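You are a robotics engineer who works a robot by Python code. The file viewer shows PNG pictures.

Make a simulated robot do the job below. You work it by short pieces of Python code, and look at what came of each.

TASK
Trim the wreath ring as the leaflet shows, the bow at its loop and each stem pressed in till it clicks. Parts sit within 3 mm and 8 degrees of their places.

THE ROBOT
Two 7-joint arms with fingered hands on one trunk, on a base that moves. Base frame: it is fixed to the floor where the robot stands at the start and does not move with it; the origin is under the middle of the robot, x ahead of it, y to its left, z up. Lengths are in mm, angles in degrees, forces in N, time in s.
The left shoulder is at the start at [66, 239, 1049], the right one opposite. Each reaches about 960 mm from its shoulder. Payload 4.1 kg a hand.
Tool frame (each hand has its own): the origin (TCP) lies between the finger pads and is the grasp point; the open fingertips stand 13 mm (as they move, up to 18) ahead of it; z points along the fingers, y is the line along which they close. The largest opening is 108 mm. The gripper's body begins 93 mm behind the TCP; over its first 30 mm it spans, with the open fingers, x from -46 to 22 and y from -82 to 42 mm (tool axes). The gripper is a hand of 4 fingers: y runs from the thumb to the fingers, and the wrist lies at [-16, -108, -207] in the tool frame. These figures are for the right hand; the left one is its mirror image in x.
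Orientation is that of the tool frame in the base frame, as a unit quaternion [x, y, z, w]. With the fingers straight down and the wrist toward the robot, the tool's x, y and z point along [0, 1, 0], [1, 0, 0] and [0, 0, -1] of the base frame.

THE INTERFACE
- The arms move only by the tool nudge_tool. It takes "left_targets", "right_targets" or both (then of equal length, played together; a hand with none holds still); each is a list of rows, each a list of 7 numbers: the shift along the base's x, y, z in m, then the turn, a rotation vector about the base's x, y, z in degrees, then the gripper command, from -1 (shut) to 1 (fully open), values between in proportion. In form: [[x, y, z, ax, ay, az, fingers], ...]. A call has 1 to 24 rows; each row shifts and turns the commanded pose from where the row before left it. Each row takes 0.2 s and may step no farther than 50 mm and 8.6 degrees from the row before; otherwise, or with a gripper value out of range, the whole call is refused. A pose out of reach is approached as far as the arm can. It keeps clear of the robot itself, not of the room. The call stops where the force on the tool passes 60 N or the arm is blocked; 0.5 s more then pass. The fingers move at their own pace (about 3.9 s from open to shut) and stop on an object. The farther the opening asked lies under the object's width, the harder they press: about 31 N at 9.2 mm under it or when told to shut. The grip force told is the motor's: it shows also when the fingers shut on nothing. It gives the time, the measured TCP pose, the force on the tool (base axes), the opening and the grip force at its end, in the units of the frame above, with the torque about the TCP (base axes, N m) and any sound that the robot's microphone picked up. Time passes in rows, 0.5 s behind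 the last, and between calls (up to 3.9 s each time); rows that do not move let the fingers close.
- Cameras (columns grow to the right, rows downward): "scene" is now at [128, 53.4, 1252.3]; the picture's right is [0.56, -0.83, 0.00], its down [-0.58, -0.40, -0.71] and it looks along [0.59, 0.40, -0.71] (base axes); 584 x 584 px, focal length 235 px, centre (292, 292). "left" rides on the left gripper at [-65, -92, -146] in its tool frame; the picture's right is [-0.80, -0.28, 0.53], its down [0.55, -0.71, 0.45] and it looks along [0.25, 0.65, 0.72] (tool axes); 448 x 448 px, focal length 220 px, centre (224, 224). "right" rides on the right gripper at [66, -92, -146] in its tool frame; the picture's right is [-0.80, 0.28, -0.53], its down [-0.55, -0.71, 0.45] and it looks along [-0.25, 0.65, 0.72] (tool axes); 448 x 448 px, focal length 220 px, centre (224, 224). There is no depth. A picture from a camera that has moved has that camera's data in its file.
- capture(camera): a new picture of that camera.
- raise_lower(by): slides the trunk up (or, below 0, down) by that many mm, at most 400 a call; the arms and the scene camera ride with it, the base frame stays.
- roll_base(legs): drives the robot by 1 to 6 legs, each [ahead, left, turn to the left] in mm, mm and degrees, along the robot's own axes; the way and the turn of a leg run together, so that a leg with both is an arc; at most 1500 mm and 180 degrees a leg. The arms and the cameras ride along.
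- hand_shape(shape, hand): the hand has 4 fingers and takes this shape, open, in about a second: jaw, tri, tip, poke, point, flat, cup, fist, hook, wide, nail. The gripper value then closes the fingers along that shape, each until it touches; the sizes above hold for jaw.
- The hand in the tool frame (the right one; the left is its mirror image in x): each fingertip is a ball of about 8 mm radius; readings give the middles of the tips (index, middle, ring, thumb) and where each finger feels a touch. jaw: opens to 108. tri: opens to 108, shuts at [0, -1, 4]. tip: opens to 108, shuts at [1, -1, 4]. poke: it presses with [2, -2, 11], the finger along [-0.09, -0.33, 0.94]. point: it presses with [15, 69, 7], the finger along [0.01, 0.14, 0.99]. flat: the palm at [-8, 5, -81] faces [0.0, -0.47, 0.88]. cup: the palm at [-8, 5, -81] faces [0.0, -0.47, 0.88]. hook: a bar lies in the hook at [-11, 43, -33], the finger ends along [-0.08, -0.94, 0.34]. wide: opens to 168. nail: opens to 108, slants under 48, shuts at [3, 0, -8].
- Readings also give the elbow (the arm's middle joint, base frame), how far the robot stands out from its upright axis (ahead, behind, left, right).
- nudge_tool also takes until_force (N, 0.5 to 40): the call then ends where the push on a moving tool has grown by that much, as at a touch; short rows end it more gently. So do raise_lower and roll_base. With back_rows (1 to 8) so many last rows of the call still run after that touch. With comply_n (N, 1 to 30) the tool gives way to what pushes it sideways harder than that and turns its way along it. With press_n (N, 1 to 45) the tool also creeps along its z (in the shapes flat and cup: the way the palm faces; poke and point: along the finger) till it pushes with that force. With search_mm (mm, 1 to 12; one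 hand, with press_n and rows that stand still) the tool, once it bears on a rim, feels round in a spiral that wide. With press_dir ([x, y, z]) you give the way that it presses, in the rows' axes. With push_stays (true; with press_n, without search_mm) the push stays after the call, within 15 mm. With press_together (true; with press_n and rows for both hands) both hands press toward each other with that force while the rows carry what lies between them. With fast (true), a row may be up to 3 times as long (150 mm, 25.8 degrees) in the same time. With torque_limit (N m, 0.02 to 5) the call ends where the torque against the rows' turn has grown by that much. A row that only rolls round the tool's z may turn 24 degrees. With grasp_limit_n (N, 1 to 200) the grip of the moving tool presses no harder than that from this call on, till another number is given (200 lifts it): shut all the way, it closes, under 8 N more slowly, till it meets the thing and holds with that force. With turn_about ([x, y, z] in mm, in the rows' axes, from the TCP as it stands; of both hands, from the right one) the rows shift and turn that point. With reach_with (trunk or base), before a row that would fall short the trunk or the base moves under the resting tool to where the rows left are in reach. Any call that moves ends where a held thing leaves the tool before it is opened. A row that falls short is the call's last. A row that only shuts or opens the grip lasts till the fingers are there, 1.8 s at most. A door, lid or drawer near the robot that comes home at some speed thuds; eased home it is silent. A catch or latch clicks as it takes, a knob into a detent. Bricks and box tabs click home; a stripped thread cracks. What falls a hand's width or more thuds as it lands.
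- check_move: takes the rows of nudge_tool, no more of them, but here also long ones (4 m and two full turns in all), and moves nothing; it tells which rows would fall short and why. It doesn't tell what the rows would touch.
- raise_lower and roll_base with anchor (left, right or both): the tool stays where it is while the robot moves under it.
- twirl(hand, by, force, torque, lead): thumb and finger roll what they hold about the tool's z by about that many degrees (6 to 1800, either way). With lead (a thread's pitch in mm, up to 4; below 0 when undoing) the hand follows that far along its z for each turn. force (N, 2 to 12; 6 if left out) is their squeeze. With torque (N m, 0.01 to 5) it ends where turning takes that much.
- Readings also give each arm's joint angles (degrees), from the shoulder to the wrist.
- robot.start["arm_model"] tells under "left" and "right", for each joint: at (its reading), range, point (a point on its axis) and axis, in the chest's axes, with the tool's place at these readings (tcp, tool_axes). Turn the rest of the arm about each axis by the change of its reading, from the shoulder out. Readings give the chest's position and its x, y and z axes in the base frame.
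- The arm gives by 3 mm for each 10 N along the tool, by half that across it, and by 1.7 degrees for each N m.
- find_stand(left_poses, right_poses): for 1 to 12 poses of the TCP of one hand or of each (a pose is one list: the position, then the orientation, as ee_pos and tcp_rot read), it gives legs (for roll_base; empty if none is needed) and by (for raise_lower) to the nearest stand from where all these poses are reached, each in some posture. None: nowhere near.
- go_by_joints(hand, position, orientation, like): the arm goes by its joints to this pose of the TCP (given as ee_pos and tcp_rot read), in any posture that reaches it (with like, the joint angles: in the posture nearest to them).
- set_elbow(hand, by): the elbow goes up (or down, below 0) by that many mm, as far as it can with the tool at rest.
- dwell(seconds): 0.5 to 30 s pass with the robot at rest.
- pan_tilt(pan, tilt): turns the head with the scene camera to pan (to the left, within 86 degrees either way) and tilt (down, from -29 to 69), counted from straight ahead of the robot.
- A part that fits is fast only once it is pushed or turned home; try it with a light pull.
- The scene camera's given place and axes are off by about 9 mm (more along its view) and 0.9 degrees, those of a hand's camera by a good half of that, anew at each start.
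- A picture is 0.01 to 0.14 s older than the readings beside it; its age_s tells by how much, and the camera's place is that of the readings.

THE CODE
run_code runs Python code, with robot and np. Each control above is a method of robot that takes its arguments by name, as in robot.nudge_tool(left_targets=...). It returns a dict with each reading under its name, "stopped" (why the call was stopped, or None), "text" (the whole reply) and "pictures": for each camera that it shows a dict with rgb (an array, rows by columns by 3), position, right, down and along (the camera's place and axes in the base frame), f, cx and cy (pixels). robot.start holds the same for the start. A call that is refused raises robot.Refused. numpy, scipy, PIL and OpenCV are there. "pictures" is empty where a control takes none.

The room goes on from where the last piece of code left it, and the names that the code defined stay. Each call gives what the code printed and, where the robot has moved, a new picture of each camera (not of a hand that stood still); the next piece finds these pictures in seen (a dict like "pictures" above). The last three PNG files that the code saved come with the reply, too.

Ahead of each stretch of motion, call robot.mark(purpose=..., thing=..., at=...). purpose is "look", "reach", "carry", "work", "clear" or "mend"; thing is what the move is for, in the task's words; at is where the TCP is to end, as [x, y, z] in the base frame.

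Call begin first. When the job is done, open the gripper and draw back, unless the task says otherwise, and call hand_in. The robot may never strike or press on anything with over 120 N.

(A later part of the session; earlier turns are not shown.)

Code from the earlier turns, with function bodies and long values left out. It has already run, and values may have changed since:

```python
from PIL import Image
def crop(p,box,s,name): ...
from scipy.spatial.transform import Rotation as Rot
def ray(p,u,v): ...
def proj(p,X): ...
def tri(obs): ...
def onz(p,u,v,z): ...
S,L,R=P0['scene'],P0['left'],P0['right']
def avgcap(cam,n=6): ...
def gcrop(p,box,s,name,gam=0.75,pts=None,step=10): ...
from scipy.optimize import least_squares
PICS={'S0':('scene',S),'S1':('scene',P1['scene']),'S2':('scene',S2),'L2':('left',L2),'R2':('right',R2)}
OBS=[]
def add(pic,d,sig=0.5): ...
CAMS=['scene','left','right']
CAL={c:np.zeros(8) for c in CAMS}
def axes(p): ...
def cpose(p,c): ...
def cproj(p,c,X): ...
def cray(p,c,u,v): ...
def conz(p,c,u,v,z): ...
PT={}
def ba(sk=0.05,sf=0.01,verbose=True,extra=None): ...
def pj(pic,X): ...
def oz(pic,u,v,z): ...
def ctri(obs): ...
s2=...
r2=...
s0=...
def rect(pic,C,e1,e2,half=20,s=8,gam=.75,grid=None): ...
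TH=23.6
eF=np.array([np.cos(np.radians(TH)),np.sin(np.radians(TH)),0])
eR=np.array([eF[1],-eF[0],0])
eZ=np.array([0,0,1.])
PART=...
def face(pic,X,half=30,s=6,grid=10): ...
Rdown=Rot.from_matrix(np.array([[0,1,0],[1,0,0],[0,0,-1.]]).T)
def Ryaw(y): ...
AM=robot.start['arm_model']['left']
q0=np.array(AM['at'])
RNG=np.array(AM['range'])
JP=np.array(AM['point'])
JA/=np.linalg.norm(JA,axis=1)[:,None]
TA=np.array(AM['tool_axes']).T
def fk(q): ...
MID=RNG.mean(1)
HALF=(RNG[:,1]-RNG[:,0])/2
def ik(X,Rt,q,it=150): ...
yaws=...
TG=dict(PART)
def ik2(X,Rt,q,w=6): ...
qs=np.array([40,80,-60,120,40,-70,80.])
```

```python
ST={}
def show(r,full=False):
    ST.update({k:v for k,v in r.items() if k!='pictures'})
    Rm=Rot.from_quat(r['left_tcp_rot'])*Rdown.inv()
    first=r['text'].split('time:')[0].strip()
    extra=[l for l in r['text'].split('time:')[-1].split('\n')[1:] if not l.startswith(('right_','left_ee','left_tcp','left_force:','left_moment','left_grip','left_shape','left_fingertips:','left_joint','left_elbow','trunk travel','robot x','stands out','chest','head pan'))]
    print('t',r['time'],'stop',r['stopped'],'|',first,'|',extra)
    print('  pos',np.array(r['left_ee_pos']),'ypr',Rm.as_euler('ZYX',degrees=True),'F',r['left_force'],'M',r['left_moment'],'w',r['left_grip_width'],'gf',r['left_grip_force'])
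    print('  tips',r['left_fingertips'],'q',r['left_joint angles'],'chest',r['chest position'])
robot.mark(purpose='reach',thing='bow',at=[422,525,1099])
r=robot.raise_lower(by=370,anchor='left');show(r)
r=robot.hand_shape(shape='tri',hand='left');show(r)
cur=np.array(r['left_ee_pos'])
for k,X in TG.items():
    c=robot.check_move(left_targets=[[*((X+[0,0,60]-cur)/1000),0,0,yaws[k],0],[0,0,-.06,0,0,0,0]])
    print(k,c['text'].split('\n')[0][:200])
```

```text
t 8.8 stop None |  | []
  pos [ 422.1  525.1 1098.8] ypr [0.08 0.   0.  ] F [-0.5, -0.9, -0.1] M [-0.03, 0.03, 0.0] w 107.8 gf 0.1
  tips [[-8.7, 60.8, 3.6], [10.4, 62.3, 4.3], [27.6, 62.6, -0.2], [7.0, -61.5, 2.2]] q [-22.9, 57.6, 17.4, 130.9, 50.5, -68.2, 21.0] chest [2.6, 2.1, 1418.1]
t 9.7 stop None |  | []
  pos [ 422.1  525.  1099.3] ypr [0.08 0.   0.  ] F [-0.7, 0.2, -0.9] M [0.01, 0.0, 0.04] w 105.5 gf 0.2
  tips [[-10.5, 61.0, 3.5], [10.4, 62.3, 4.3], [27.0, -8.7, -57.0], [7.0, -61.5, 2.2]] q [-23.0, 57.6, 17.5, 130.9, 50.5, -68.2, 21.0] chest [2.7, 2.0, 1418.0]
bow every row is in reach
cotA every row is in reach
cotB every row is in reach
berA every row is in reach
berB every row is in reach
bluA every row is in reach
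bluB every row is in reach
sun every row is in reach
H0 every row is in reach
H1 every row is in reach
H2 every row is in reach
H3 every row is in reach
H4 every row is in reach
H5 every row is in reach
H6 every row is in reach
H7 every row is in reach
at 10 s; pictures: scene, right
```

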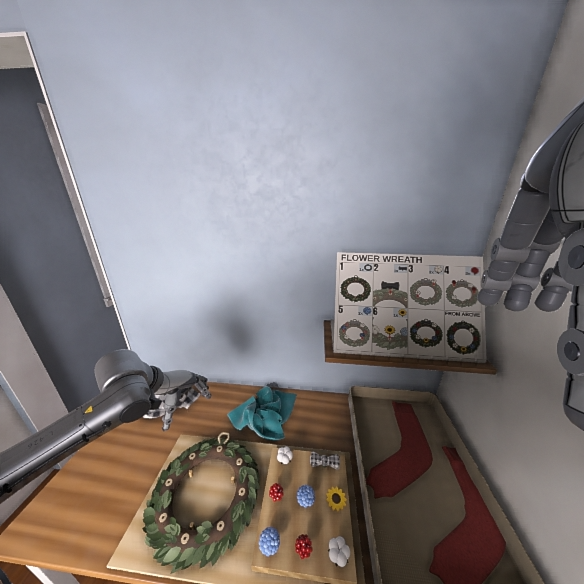

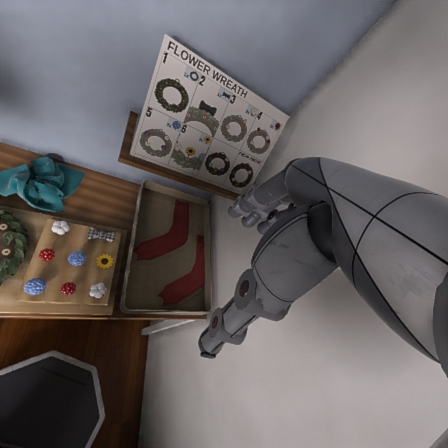

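```python
def snap(name,cam,n=4):
    p=avgcap(cam,n);p['tcp']=np.array(ST['left_ee_pos']);p['rot']=Rot.from_quat(ST['left_tcp_rot']);p['tips']=np.array(ST['left_fingertips']);PICS[name]=(cam,p);return p
def eyelet(pic,X):
    p=PICS[pic][1];im=np.asarray(p['rgb']).astype(float)[...,0]*.5+np.asarray(p['rgb']).astype(float)[...,1]*.5
    c=PICS[pic][0];u,v=pj(pic,X)
    if not(8<u<im.shape[1]-8 and 8<v<im.shape[0]-8): return None
    o,A=cpose(p,CAL[c]);
    if (X-o)@A[:,2]<=0: return None
    U,V=np.meshgrid(np.arange(max(0,int(u)-45),min(im.shape[1],int(u)+45)),np.arange(max(0,int(v)-45),min(im.shape[0],int(v)+45)))
    D=np.stack([(U+.5-p['cx'])/p['f'],(V+.5-p['cy'])/p['f'],np.ones(U.shape)],-1)@A.T
    W=(o+D*((X[2]-o[2])/D[...,2:3]))[...,:2].reshape(-1,2);I=im[V,U].ravel()
    mm=((X-o)@A[:,2])/p['f']*.55
    def tm(cxy,w):
        rr=np.linalg.norm(w-cxy,axis=1);return 1/(1+np.exp((rr-9)/mm))-1.1/(1+np.exp((rr-3)/mm))
    best=(-1,None)
    m0=np.linalg.norm(W-X[:2],axis=1)<22;W=W[m0];I=I[m0]
    for st,rg in ((1.5,6),(.4,1.2),(.1,.3)):
        c0=X[:2] if best[1] is None else best[1]
        m=np.linalg.norm(W-c0,axis=1)<12;first=best[1] is None;best=(-1,c0)
        for dx in np.arange(-rg,rg+.01,st):
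            for dy in np.arange(-rg,rg+.01,st):
                cc=c0+[dx,dy]
                if first: m=np.linalg.norm(W-cc,axis=1)<12
                s=np.corrcoef(tm(cc,W[m]),I[m])[0,1]
                if s>best[0]: best=(s,cc)
    Y=np.r_[best[1],X[2]];return best[0],Y,pj(pic,Y)
def addeyes(pic,ids=range(8),thr=.88,sig=.4):
    for i in ids:
        e=eyelet(pic,PT[f'H{i}'])
        if e is None: continue
        print(pic,i,'score %.2f'%e[0],'d',(e[1]-PT[f'H{i}'])[:2],e[2])
        if e[0]>thr: add(pic,{f'H{i}':e[2]},sig)
def G(w): return float(np.clip(w/54-1,-1,1))
from scipy.ndimage import gaussian_filter1d
def rows_for(way,Rt=None,g=None,vmax=42,blend=18,nmin=3):
    cur=np.array(ST['left_ee_pos']);Rc=Rot.from_quat(ST['left_tcp_rot'])
    pts=np.vstack([cur]+[np.array(w,float) for w in way]);s=np.r_[0,np.cumsum(np.linalg.norm(np.diff(pts,axis=0),axis=1))]+np.arange(len(pts))*1e-6
    N=400;d=np.stack([np.interp(np.linspace(0,s[-1],N),s,pts[:,k]) for k in range(3)],1)
    if len(way)>1 and blend:
        e=np.vstack([2*d[0]-d[:0:-1],d,2*d[-1]-d[-2::-1]]);d=gaussian_filter1d(e,blend/(s[-1]/N),axis=0)[N-1:2*N-1]
    rv=np.zeros(3) if Rt is None else (Rt*Rc.inv()).as_rotvec(degrees=True)
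    n=int(min(24,max(nmin,np.ceil(1.45*s[-1]/vmax),np.ceil(1.45*np.linalg.norm(rv)/7.5))))
    t=np.linspace(0,1,n+1);f=.2*t+.8*(1-np.cos(np.pi*t))/2
    Pn=np.stack([np.interp(f,np.linspace(0,1,N),d[:,k]) for k in range(3)],1)
    return [[*map(float,(Pn[i+1]-Pn[i])/1000),*map(float,rv*(f[i+1]-f[i])),g] for i in range(n)]
def go(way,Rt=None,g=None,vmax=42,blend=18,nmin=3,**kw):
    rows=rows_for(way,Rt,g,vmax,blend,nmin)
    c=robot.check_move(left_targets=rows)
    if not c['text'].startswith('every row'): print('NOT MOVED',c['text']);raise RuntimeError('reach')
    r=robot.nudge_tool(left_targets=rows,**kw);show(r);return r
snap('S3','scene');snap('R3','right');snap('L3','left')
addeyes('S3');addeyes('L3');addeyes('R3')
robot.mark(purpose='reach',thing='bow',at=[595,184,918])
r=go([[520,330,1050],PART['bow']+[0,0,65]],Ryaw(TH),G(50))
snap('L4','left');addeyes('L4')
p=PICS['L4'][1]
gcrop(p,(200,150,448,448),4,'a.png',pts=[pj('L4',v) for v in list(PART.values())+list(PT.values())])
gcrop(PICS['S3'][1],(100,420,380,584),5,'b.png',pts=[pj('S3',v) for v in list(PART.values())+list(PT.values())])
```

```text
S3 0 score 0.86 d [-1.5 -2.2] [219.42 448.99]
S3 1 score 0.89 d [-1.8 -2. ] [239.2  461.87]
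S3 2 score 0.95 d [-0.8 -1.3] [241.88 491.66]
S3 3 score 0.96 d [-0.5 -1.2] [220.52 525.91]
S3 4 score 0.93 d [-0.2 -1.1] [184.91 538.75]
S3 5 score 0.93 d [-0.4 -0.8] [162.86 517.69]
S3 6 score 0.95 d [-0.1 -2.1] [168.83 482.29]
S3 7 score 0.94 d [-0.6 -2.4] [192.3  456.14]
L3 0 score 0.94 d [-0.6  0. ] [300.29 268.35]
L3 1 score 0.96 d [-0.6  0.1] [346.79 240.88]
L3 2 score 0.98 d [-0.2  0.3] [417.43 249.63]
L3 5 score 0.95 d [-0.3  0.2] [400.96 426.47]
L3 6 score 0.99 d [-0.3 -0.1] [318.1  382.85]
L3 7 score 0.97 d [-0.4 -0.4] [286.9  319.52]
t 13.0 stop None |  | ["left joints allow a turn about the tool's z of: [260.0, -60.0]"]
  pos [594.5 184.2 976.1] ypr [23.51 -0.1   0.06] F [0.4, 0.2, -0.4] M [0.03, -0.02, -0.01] w 50.2 gf 0.1
  tips [[-8.9, 33.6, 4.0], [10.1, 34.0, 3.4], [27.1, -7.4, -59.3], [3.5, -32.5, 2.4]] q [18.6, 19.0, -36.7, 106.0, -7.2, -92.6, 64.5] chest [3.8, 1.2, 1416.5]
L4 0 score 0.90 d [-4.5  3.2] [ 69.92 391.44]
L4 1 score 0.91 d [-3.8  1.8] [101.82 398.7 ]
L4 7 score 0.86 d [-4.3  2.2] [ 34.38 435.03]
at 13 s; pictures: scene, left, a.png, b.png
```

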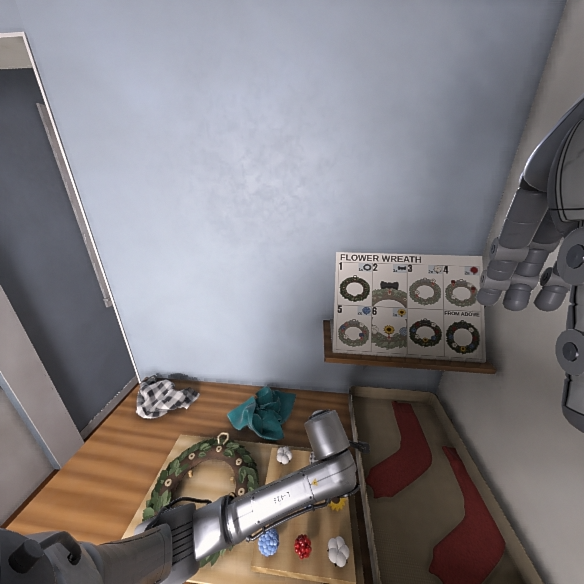

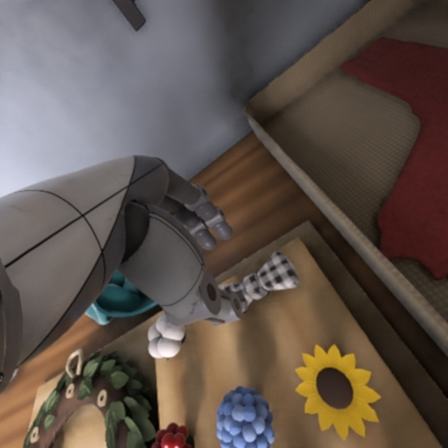

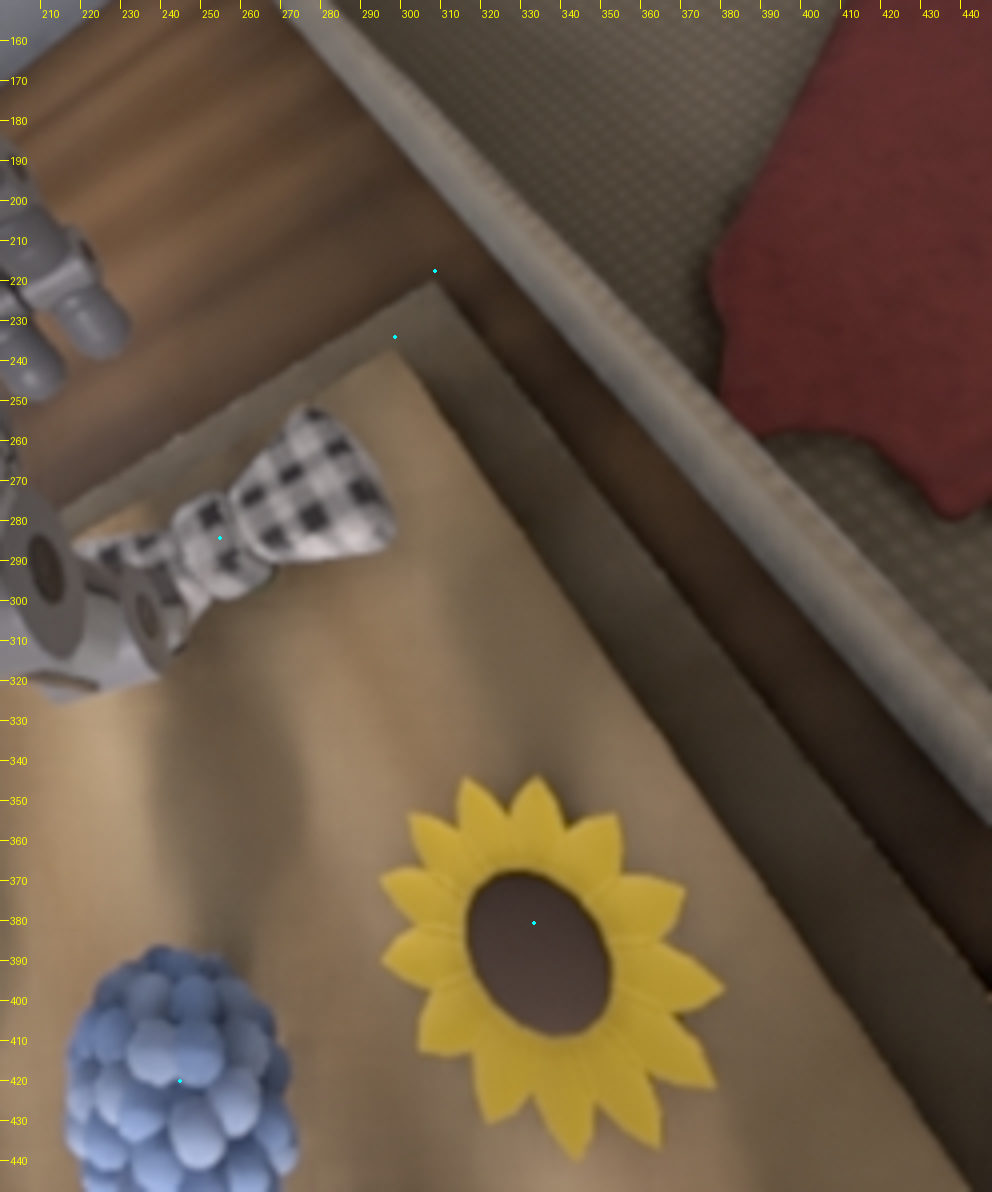

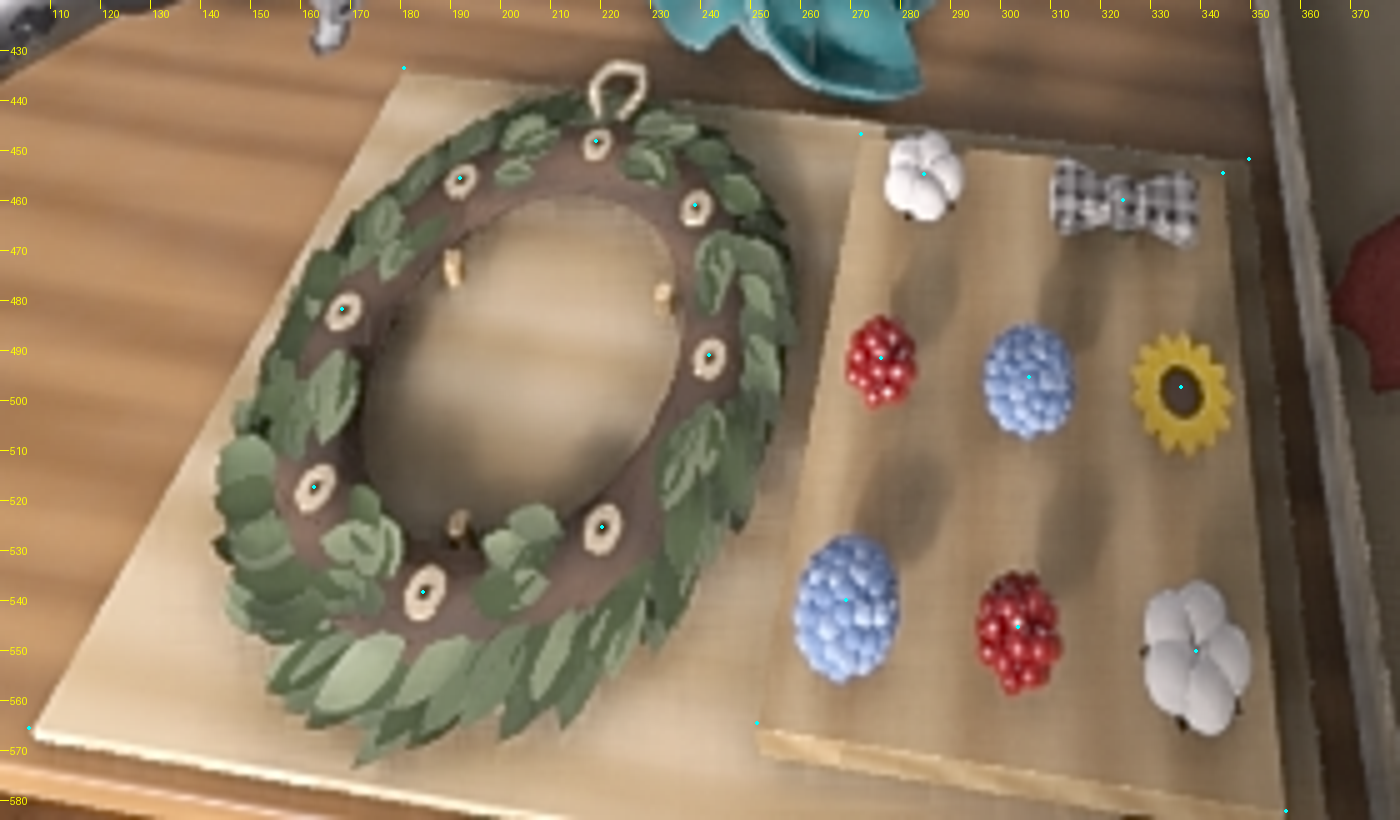

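```python
for k in s2:
    add('S2',{'p'+k:(225+s2[k][0]/7,335+s2[k][1]/7)},.7);add('R2',{'p'+k:(r2[k][0]/6,120+r2[k][1]/6)},.7);add('S0',{'p'+k:(110+s0[k][0]/4,210+s0[k][1]/4)},.7)
add('L2',{'pcotA':(150+827/3.5,50+379/3.5)},.8)
add('L4',{'bBR':(200+433/4,150+279/4),'kBR':(200+394/4,150+347/4),'sun':(200+539/4,150+952/4)},.6)
add('L4',{'pbow':(200+221/4,150+546/4)},1)
add('S3',{k:(100+v[0]/5,420+v[1]/5) for k,v in {'pcotA':(924,177),'pbow':(1123,202),'pberA':(881,361),'pbluA':(1029,380),'sun':(1182,390),'pbluB':(847,607),'pberB':(1018,632),'pcotB':(1196,657),'kFL':(756,728),'bFL':(32,731),'bBL':(404,73)}.items()},.6)
ba(1e-5,1e-5,False)
def rep():
    for c in CAMS: print(c,CAL[c][:6])
    for n in sorted(PT): print(n,PT[n],[(o[0],np.round(pj(o[0],PT[n])-o[2:4],1).tolist()) for o in OBS if o[1]==n and np.abs(pj(o[0],PT[n])-o[2:4]).max()>.6])
rep()
p=PICS['L4'][1]
def ball(pic,X,rad):
    c,p=PICS[pic];o,_=cpose(p,CAL[c]);d=X-o;d/=np.linalg.norm(d);e1=np.cross(d,eZ);e1/=np.linalg.norm(e1);e2=np.cross(d,e1)
    return [pj(pic,X+rad*(np.cos(a)*e1+np.sin(a)*e2)) for a in np.linspace(0,6.28,20)]
def tipsW(pic): p=PICS[pic][1];return p['tcp']+p['rot'].apply(p['tips'])
gcrop(p,(170,190,310,330),7,'a.png',pts=sum([ball('L4',t,8) for t in tipsW('L4')[[0,1,3]]],[]))
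Image.fromarray(rect('L4',PT['pbow'],eR,-eF,(60,40),9,.7,10)).save('b.png')
```

```text
scene [ 9.85  0.82 17.2   0.56  0.6  -0.03]
left [ 0.18  0.46 -0.88  0.11  0.3  -0.03]
right [-0.62  3.33 -1.75 -0.14  0.05 -0.06]
H0 [471.42 488.31 897.81] []
H1 [473.02 408.07 898.03] []
H2 [417.14 350.13 898.64] []
H3 [336.75 348.58 898.23] []
H4 [278.67 404.29 898.14] []
H5 [277.32 484.84 898.15] []
H6 [333.4  542.96 898.29] []
H7 [413.67 544.15 898.48] []
bBL [454.89 660.32 864.99] []
bBR [686.7  128.96 864.93] []
bFL [165.48 535.53 864.97] []
bFR [398.1    3.4  864.98] []
kBL [561.44 347.48 891.72] []
kBR [652.07 137.65 891.85] []
kFL [323.28 243.11 891.76] [('S0', [-0.4, -0.6])]
kFR [413.07  33.63 891.71] []
pberA [455.26 263.23 915.66] []
pberB [398.79 153.39 916.89] []
pbluA [485.26 190.95 918.34] []
pbluB [367.49 224.73 917.74] []
pbow [594.59 182.29 913.32] []
pcotA [545.5  290.81 919.03] []
pcotB [430.02  81.1  918.34] []
sun [518.03 119.58 922.05] []
at 13 s; pictures: a.png, b.png
```

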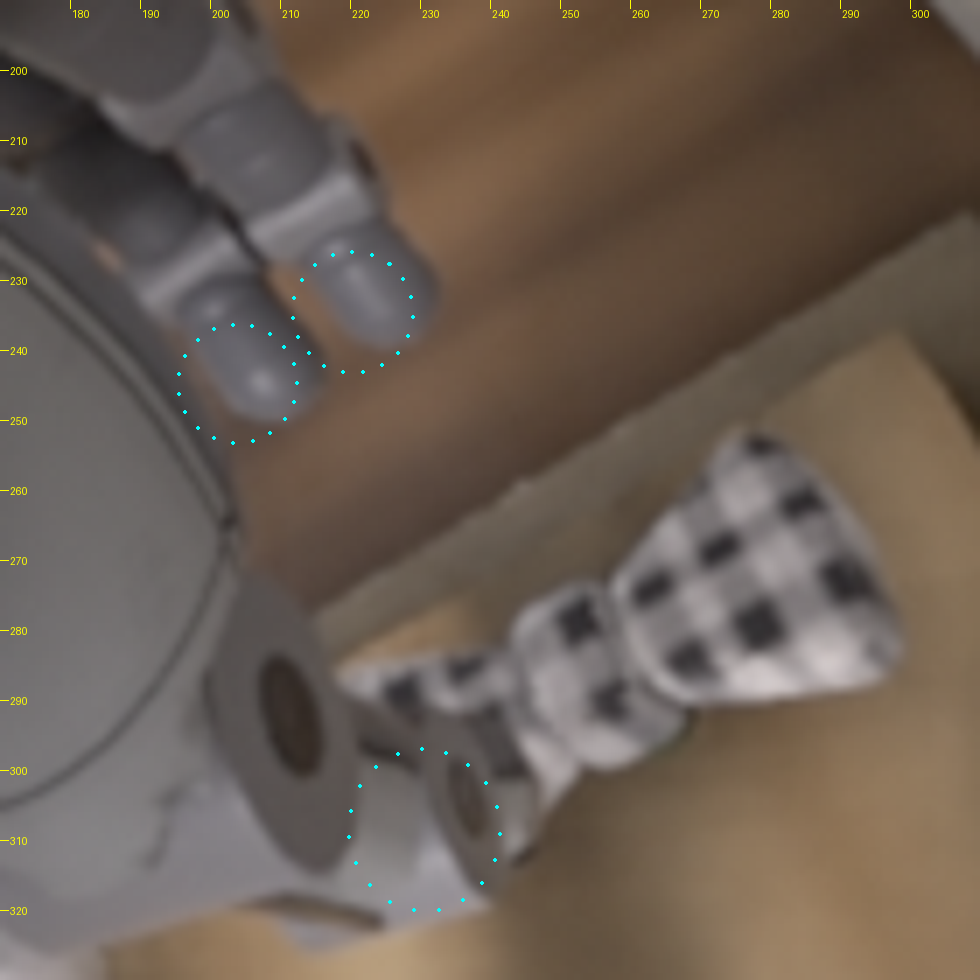

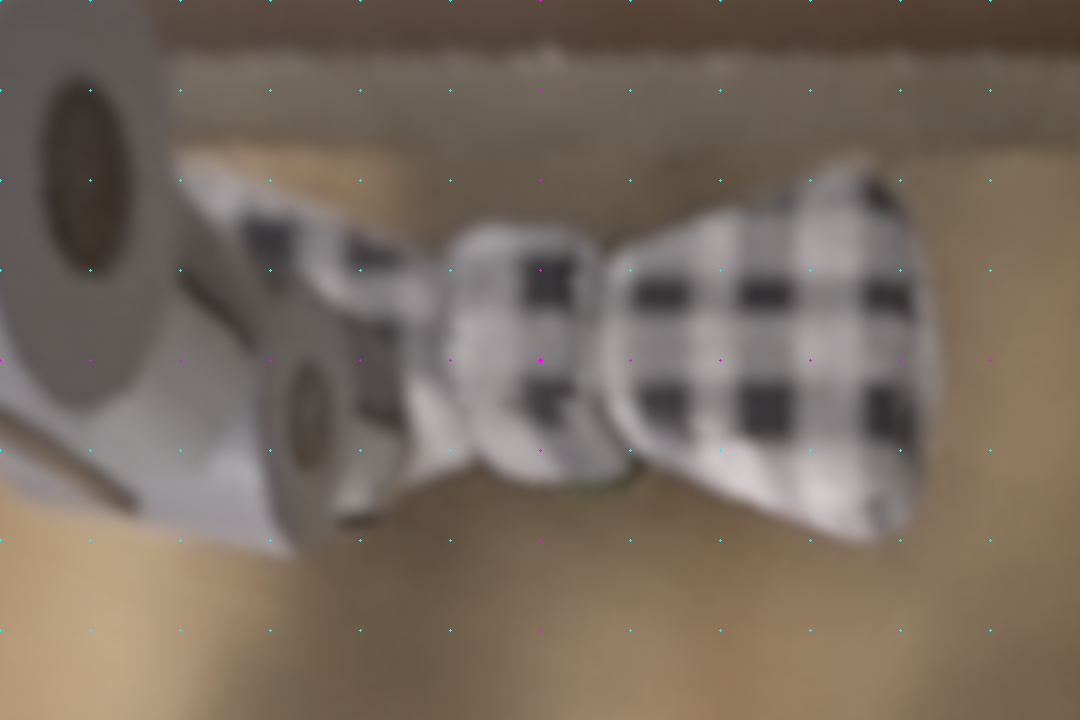

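```python
st=robot.start
LT=np.array(st['left_ee_pos'])+Rot.from_quat(st['left_tcp_rot']).apply(st['left_fingertips'])
RT=np.array(st['right_ee_pos'])+Rot.from_quat(st['right_tcp_rot']).apply(st['right_fingertips'])
def tv(pic,T,box,s): return gcrop(PICS[pic][1],box,s,None,gam=.6,pts=sum([ball(pic,t,8)+[pj(pic,t)] for t in T],[]))
def mosaic(ims,name,cols=3):
    w=max(i.width for i in ims);h=max(i.height for i in ims);M=Image.new('RGB',(w*cols,h*((len(ims)+cols-1)//cols)))
    for n,i in enumerate(ims): M.paste(i,(w*(n%cols),h*(n//cols)))
    M.save(name)
mosaic([tv('L2',LT,(175,180,235,240),8),tv('L2',LT,(210,320,270,380),8),tv('S2',LT,(112,240,192,320),6),tv('R2',RT,(215,180,275,240),8),tv('R2',RT,(180,320,240,380),8),tv('S2',RT,(470,250,566,346),5)],'a.png')
for pic,T in (('L2',LT),('R2',RT),('S2',LT),('S2',RT),('L4',tipsW('L4'))): print(pic,pj(pic,T).round(1).tolist())
```

```text
L2 [[215.1, 212.6], [200.5, 222.3], [185.1, 229.2], [243.3, 349.0]]
R2 [[233.1, 211.6], [247.8, 220.7], [263.1, 228.8], [206.5, 345.0]]
S2 [[184.7, 276.9], [179.9, 275.6], [174.9, 272.5], [124.2, 293.6]]
S2 [[486.9, 295.7], [515.7, 299.1], [548.1, 299.9], [592.3, 410.3]]
L4 [[220.4, 234.6], [204.0, 244.8], [139.9, 271.1], [230.6, 308.4]]
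at 13 s; pictures: a.png
```

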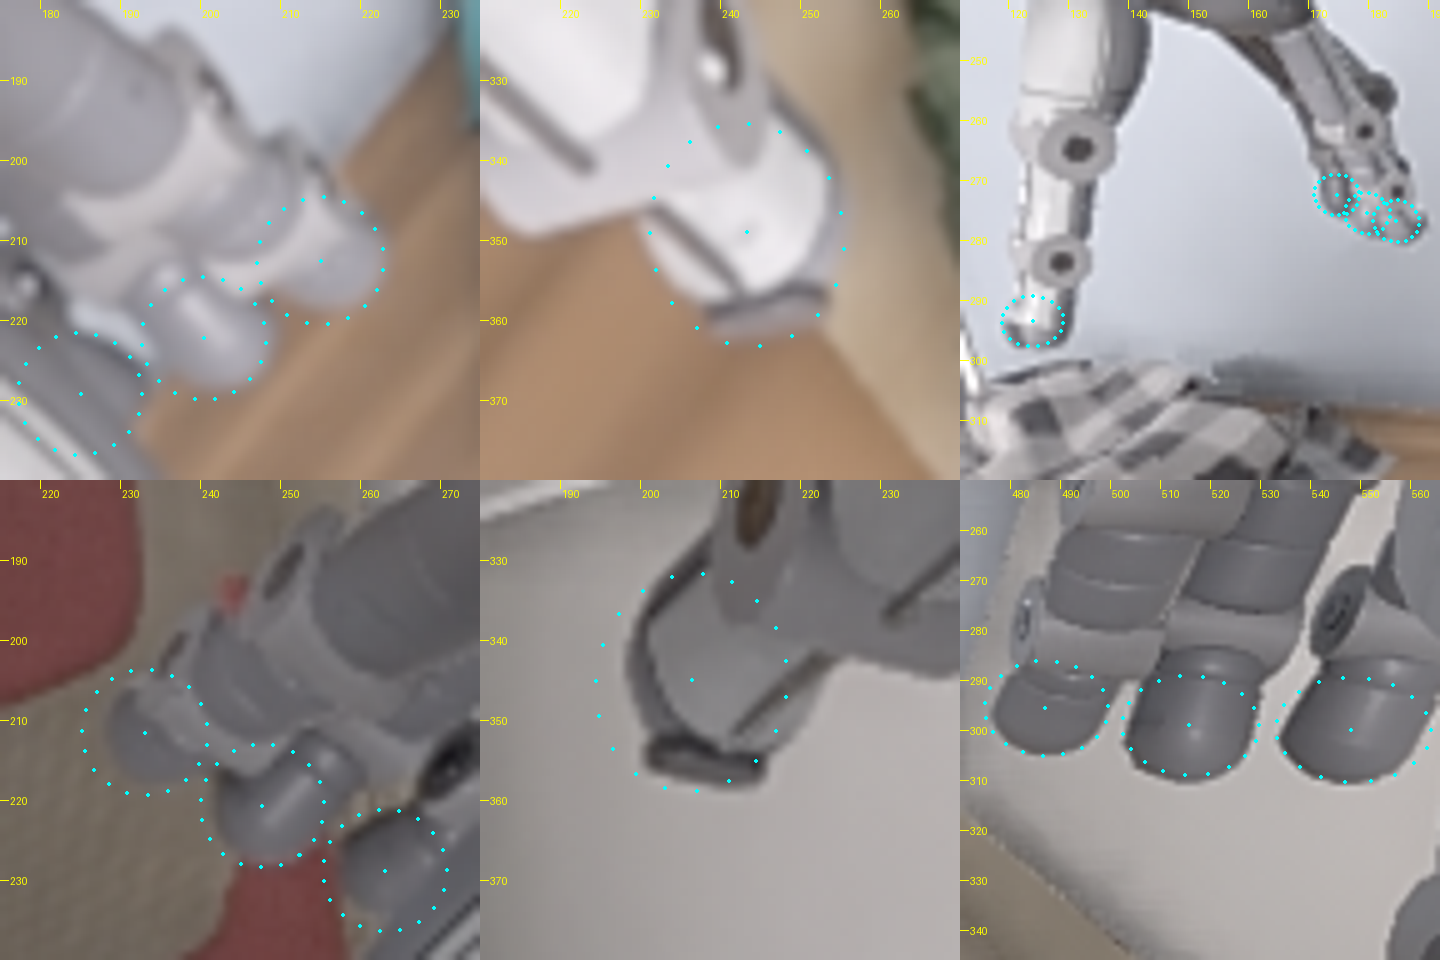

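```python
T4=tipsW('L4')
FIX=[('L2',LT[0],216.3,211.8,.8),('L2',LT[1],201.8,221,.8),('R2',RT[0],235.2,211.2,.8),('R2',RT[1],248.8,221,.8),('R2',RT[2],264,227.8,.8),
('S2',RT[0],487.5,295.5,1),('S2',RT[1],515.3,299.3,1),('S2',RT[2],548.3,299.7,1),('S2',LT[0],185.1,276.8,.6),('S2',LT[3],125,293.8,.7),('L4',T4[0],223.5,231.5,1.5),('L4',T4[1],207,242,1.5)]
def fixres(cal,pt): return np.concatenate([(cproj(PICS[pic][1],cal[PICS[pic][0]],X)-[u,v])/s for pic,X,u,v,s in FIX])
def BA(): ba(1e-5,1e-5,False,fixres)
BA();rep()
Image.fromarray(np.vstack([np.hstack([rect(pic,np.r_[PT['pbow'][:2],z],eR,-eF,(25,25),7,.6,10) for pic in ('S1','S2','L2','L4')]) for z in (919,923,927)])).save('b.png')
```

```text
scene [ 8.75  0.88 16.35  0.59  0.59 -0.02]
left [-1.5   1.82 -1.57  0.17  0.41 -0.02]
right [-2.26  3.86 -2.83 -0.1   0.12 -0.03]
H0 [470.53 489.48 898.02] []
H1 [472.01 409.14 898.36] []
H2 [416.09 351.14 898.89] []
H3 [335.71 349.58 898.47] []
H4 [277.59 405.33 898.38] []
H5 [276.21 486.28 898.26] []
H6 [332.44 544.42 898.42] []
H7 [412.79 545.48 898.69] []
bBL [453.63 660.97 865.89] []
bBR [685.13 129.73 865.85] []
bFL [164.3  536.05 865.86] []
bFR [396.68   4.27 865.88] []
kBL [560.25 348.28 892.44] []
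kBR [650.58 138.45 892.64] []
kFL [322.07 243.82 892.51] []
kFR [411.7   34.45 892.46] []
pberA [454.12 264.02 916.19] []
pberB [397.66 154.24 917.34] []
pbluA [484.07 191.76 918.91] []
pbluB [366.41 225.57 918.13] []
pbow [593.1  183.06 914.23] []
pcotA [544.45 291.65 919.49] []
pcotB [428.86  81.94 918.83] []
sun [516.54 120.55 923.02] []
at 13 s; pictures: b.png
```

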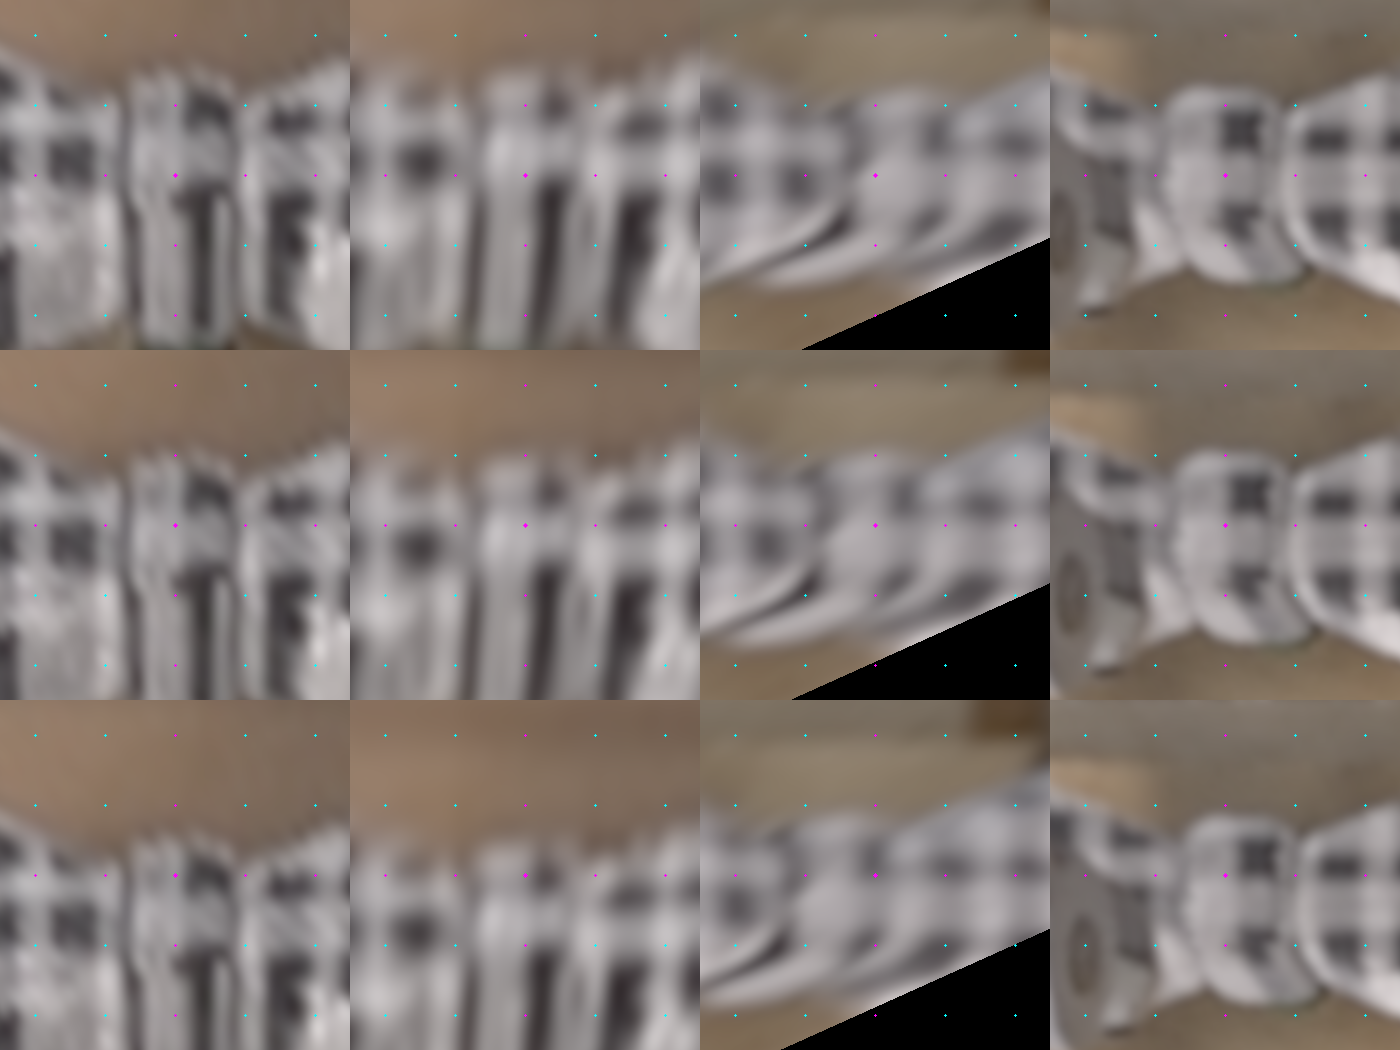

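```python
Cb=PT['pbow']+.7*eR-1.3*eF
tg=np.r_[(Cb+.8*eR-.3*eF)[:2],917.5]
robot.mark(purpose='reach',thing='bow',at=tg.tolist())
r=go([tg],Ryaw(TH),G(42),vmax=18)
snap('L5','left');p=PICS['L5'][1]
addeyes('L5')
gcrop(p,(170,190,310,330),7,'a.png',pts=sum([ball('L5',t,8) for t in tipsW('L5')[[0,1,3]]],[])+[pj('L5',Cb),pj('L5',PT['kBR']),pj('L5',PT['bBR'])])
Image.fromarray(np.vstack([np.hstack([rect(pic,np.r_[Cb[:2],z],eR,-eF,(50,25),7,.6,10) for pic in ('L4','L5')]) for z in (919,922,925)])).save('b.png')
```

```text
t 15.0 stop None |  | ["left joints allow a turn about the tool's z of: [260.0, -80.0]"]
  pos [590.6 179.9 920.8] ypr [23.51 -0.1   0.06] F [-0.9, 0.0, -0.7] M [0.02, 0.04, 0.01] w 41.8 gf 0.1
  tips [[-9.0, 29.6, 5.1], [10.5, 29.2, 4.0], [27.5, -6.2, -60.5], [1.5, -28.8, 3.4]] q [15.7, 18.0, -38.4, 99.3, -10.2, -84.4, 67.0] chest [3.7, 1.2, 1416.5]
L5 0 score 0.78 d [-0.1  4.8] [ 26.54 390.79]
L5 1 score 0.74 d [-0.6  4.7] [ 56.09 399.53]
at 15 s; pictures: scene, left, a.png, b.png
```

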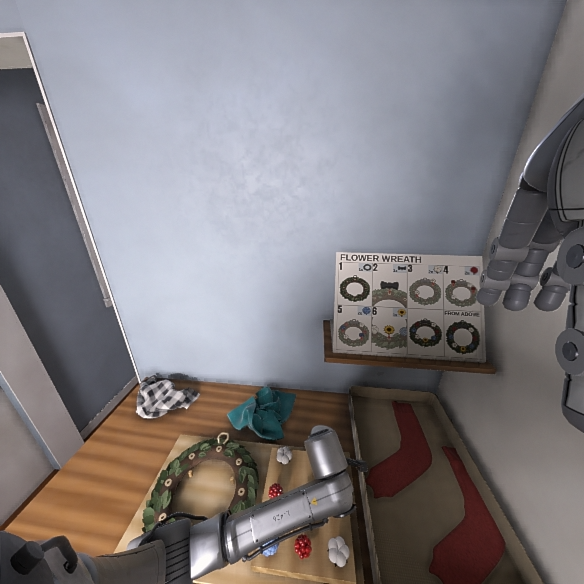

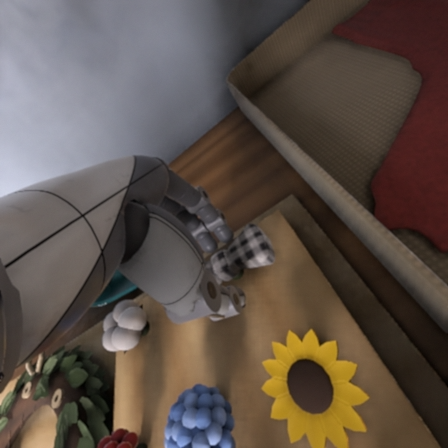

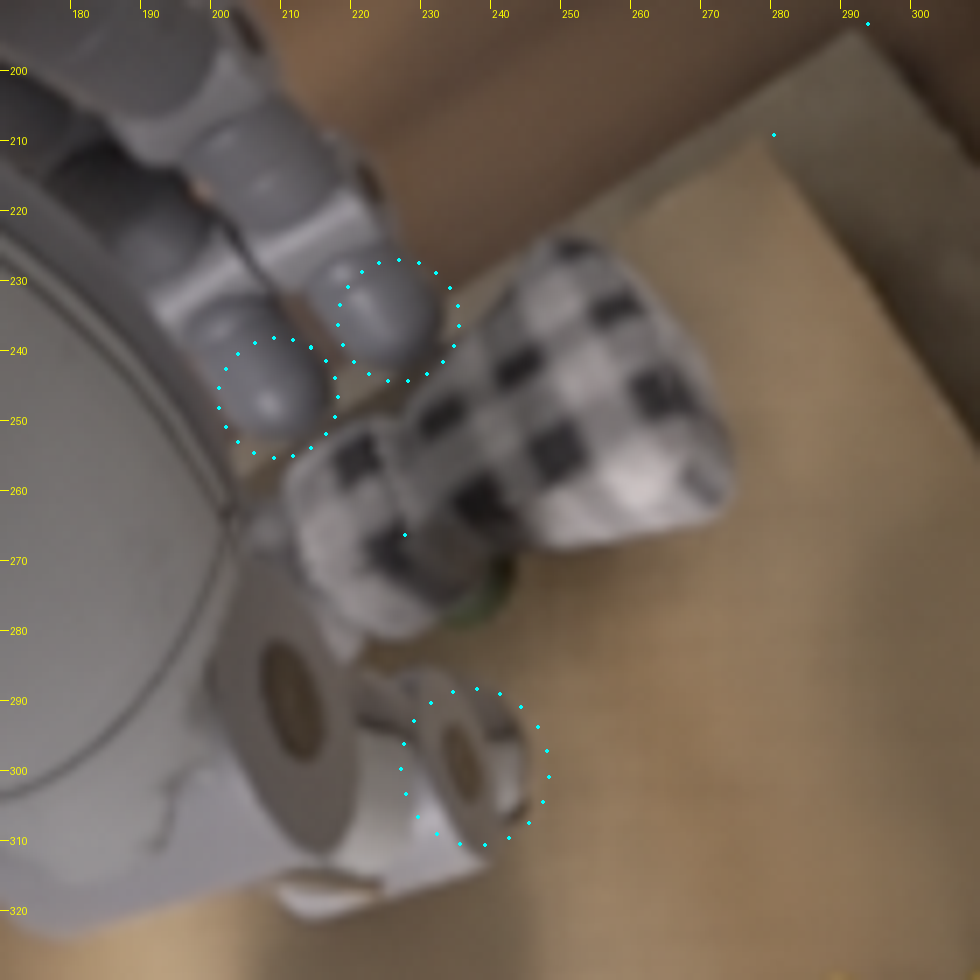

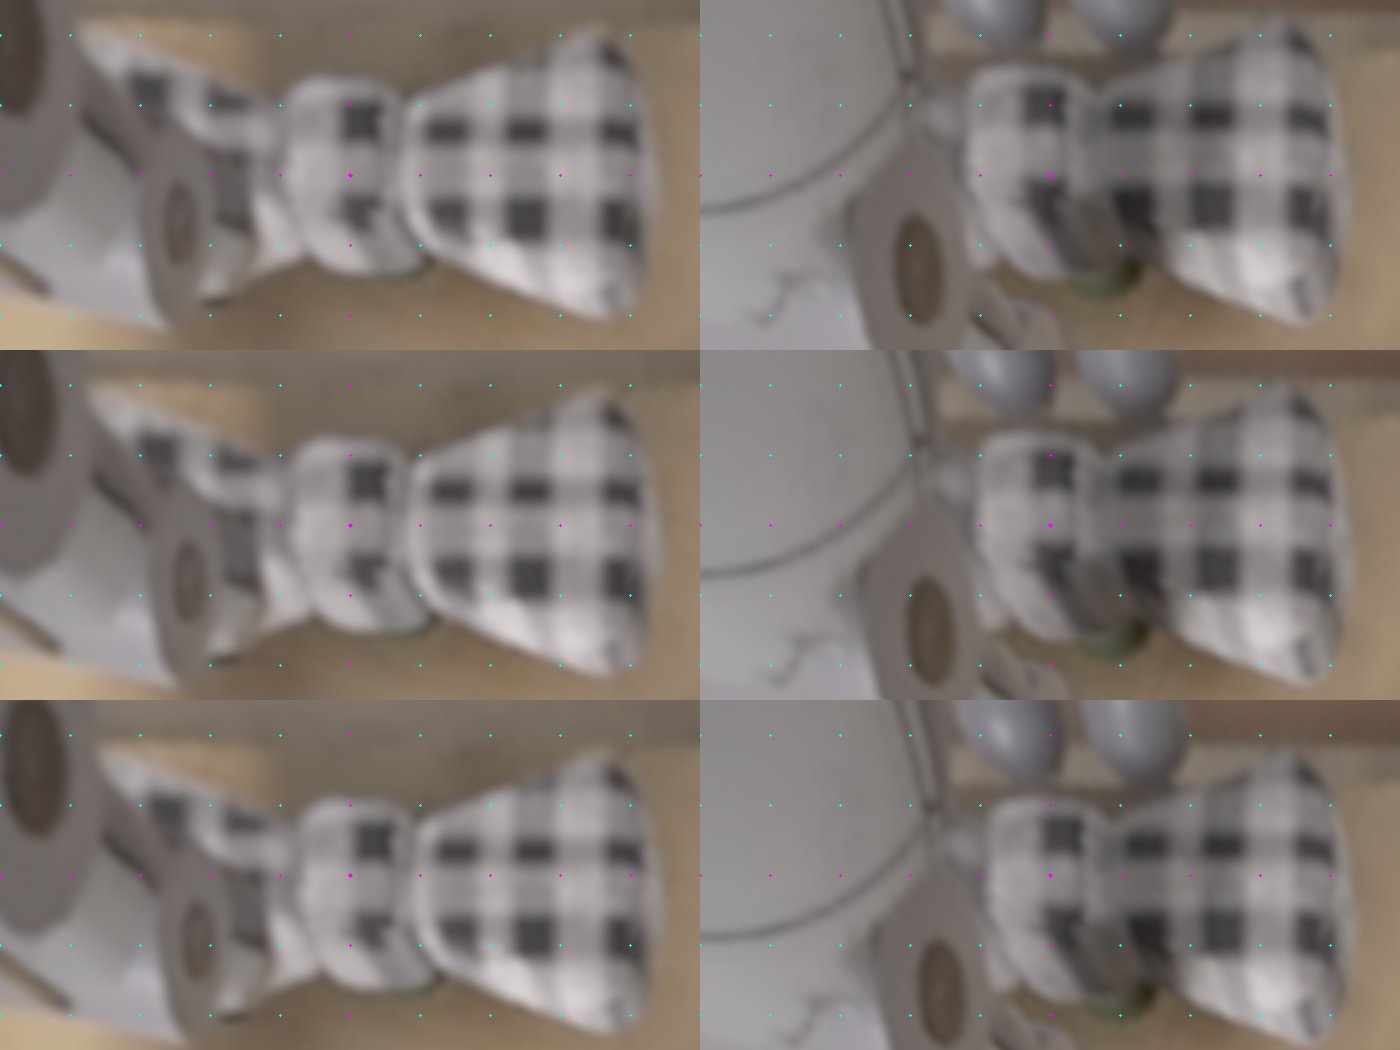

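```python
R0_=Rot.from_quat(st['left_tcp_rot']);CO=R0_.inv().apply(L['position']-np.array(st['left_ee_pos']));CA=R0_.inv().as_matrix()@axes(L)
print(CO,CA.T)
def tcp_of(p):
    Rm=Rot.from_matrix(axes(p)@CA.T);return np.array(p['position'])-Rm.apply(CO),Rm
for n,p in [(k,PICS[k][1]) for k in ('L2','L3','L4','L5')]+[('seen',seen['left'])]:
    t,Rm=tcp_of(p);print(n,t,(Rm*Rdown.inv()).as_euler('ZYX',degrees=True),p.get('tcp'))
for i in range(3):
    c=robot.capture(camera='left');print(c.keys(),tcp_of(c['pictures']['left'])[0])
PICS['L5b']=('left',avgcap('left'))
mosaic([gcrop(PICS[k][1],(190,180,310,320),6,None,pts=[pj(k,Cb),pj(k,PT['kBR']),pj(k,PT['bBR'])]) for k in ('L5','L5b')],'a.png',2)
```

```text
[ -63.16  -92.8  -146.06] [[-0.8  -0.28  0.53]
 [ 0.55 -0.7   0.45]
 [ 0.25  0.65  0.72]]
L2 [ 421.96  525.36 1098.95] [0.08 0.14 0.03] None
L3 [ 422.17  524.99 1099.37] [0.09 0.13 0.03] [ 422.1  525.  1099.3]
L4 [596.38 181.66 975.16] [23.56  0.1  -0.01] [594.5 184.2 976.1]
L5 [591.51 180.26 920.88] [23.44  0.15  0.07] [590.6 179.9 920.8]
seen [591.51 180.26 920.88] [23.44  0.15  0.07] None
dict_keys(['stopped', 'text', 'taken', 'pictures']) [591.51 180.26 920.88]
dict_keys(['stopped', 'text', 'taken', 'pictures']) [591.51 180.26 920.88]
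dict_keys(['stopped', 'text', 'taken', 'pictures']) [591.51 180.26 920.88]
at 15 s; pictures: a.png
```

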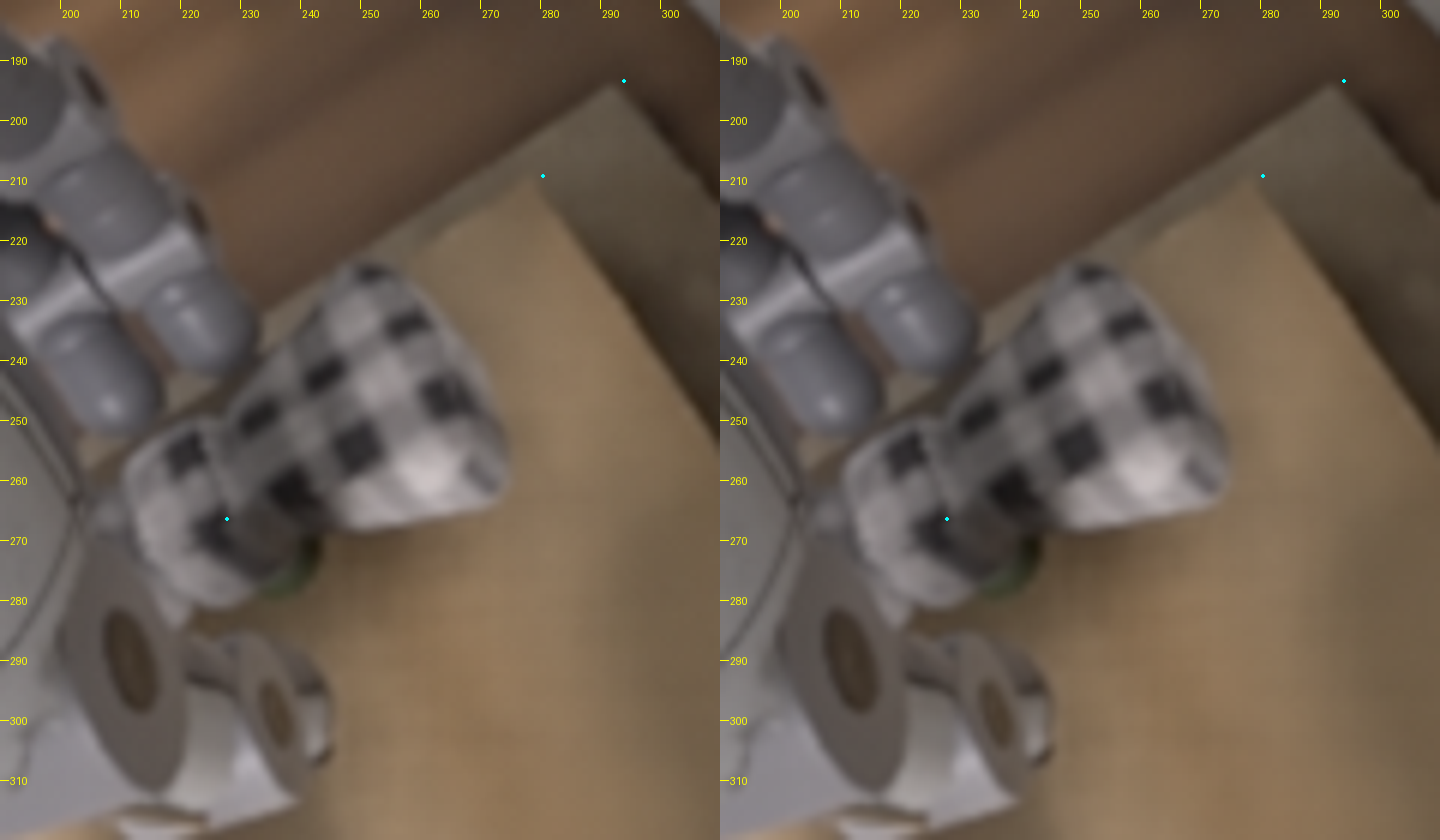

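```python
r=robot.dwell(seconds=1);show(r)
snap('L6','left');print(tcp_of(PICS['L6'][1])[0])
mosaic([gcrop(PICS[k][1],(190,180,310,320),6,None,pts=[pj(k,Cb),pj(k,PT['kBR']),pj(k,PT['bBR'])]) for k in ('L5','L6')],'a.png',2)
print(r['robot x, y, heading'],r['chest axes'],r['right_ee_pos'])
```

```text
t 16.0 stop None |  | ['left_mean force: [-0.24, -0.02, -0.2]']
  pos [590.7 179.8 920.9] ypr [23.51 -0.1   0.06] F [-0.1, -0.7, -1.0] M [-0.01, -0.01, 0.0] w 41.8 gf 0.1
  tips [[-9.0, 29.6, 5.1], [10.5, 29.2, 4.0], [27.5, -6.2, -60.5], [1.5, -28.8, 3.4]] q [15.8, 18.0, -38.4, 99.3, -10.1, -84.4, 67.0] chest [3.6, 1.2, 1416.5]
[591.63 180.23 921.06]
[-0.4, 3.4, -0.1] [[1.0, 0.0, -0.0032], [0.0, 1.0, -0.0003], [0.0032, 0.0003, 1.0]] [337.0, -10.1, 1573.5]
at 16 s; pictures: scene, a.png
```

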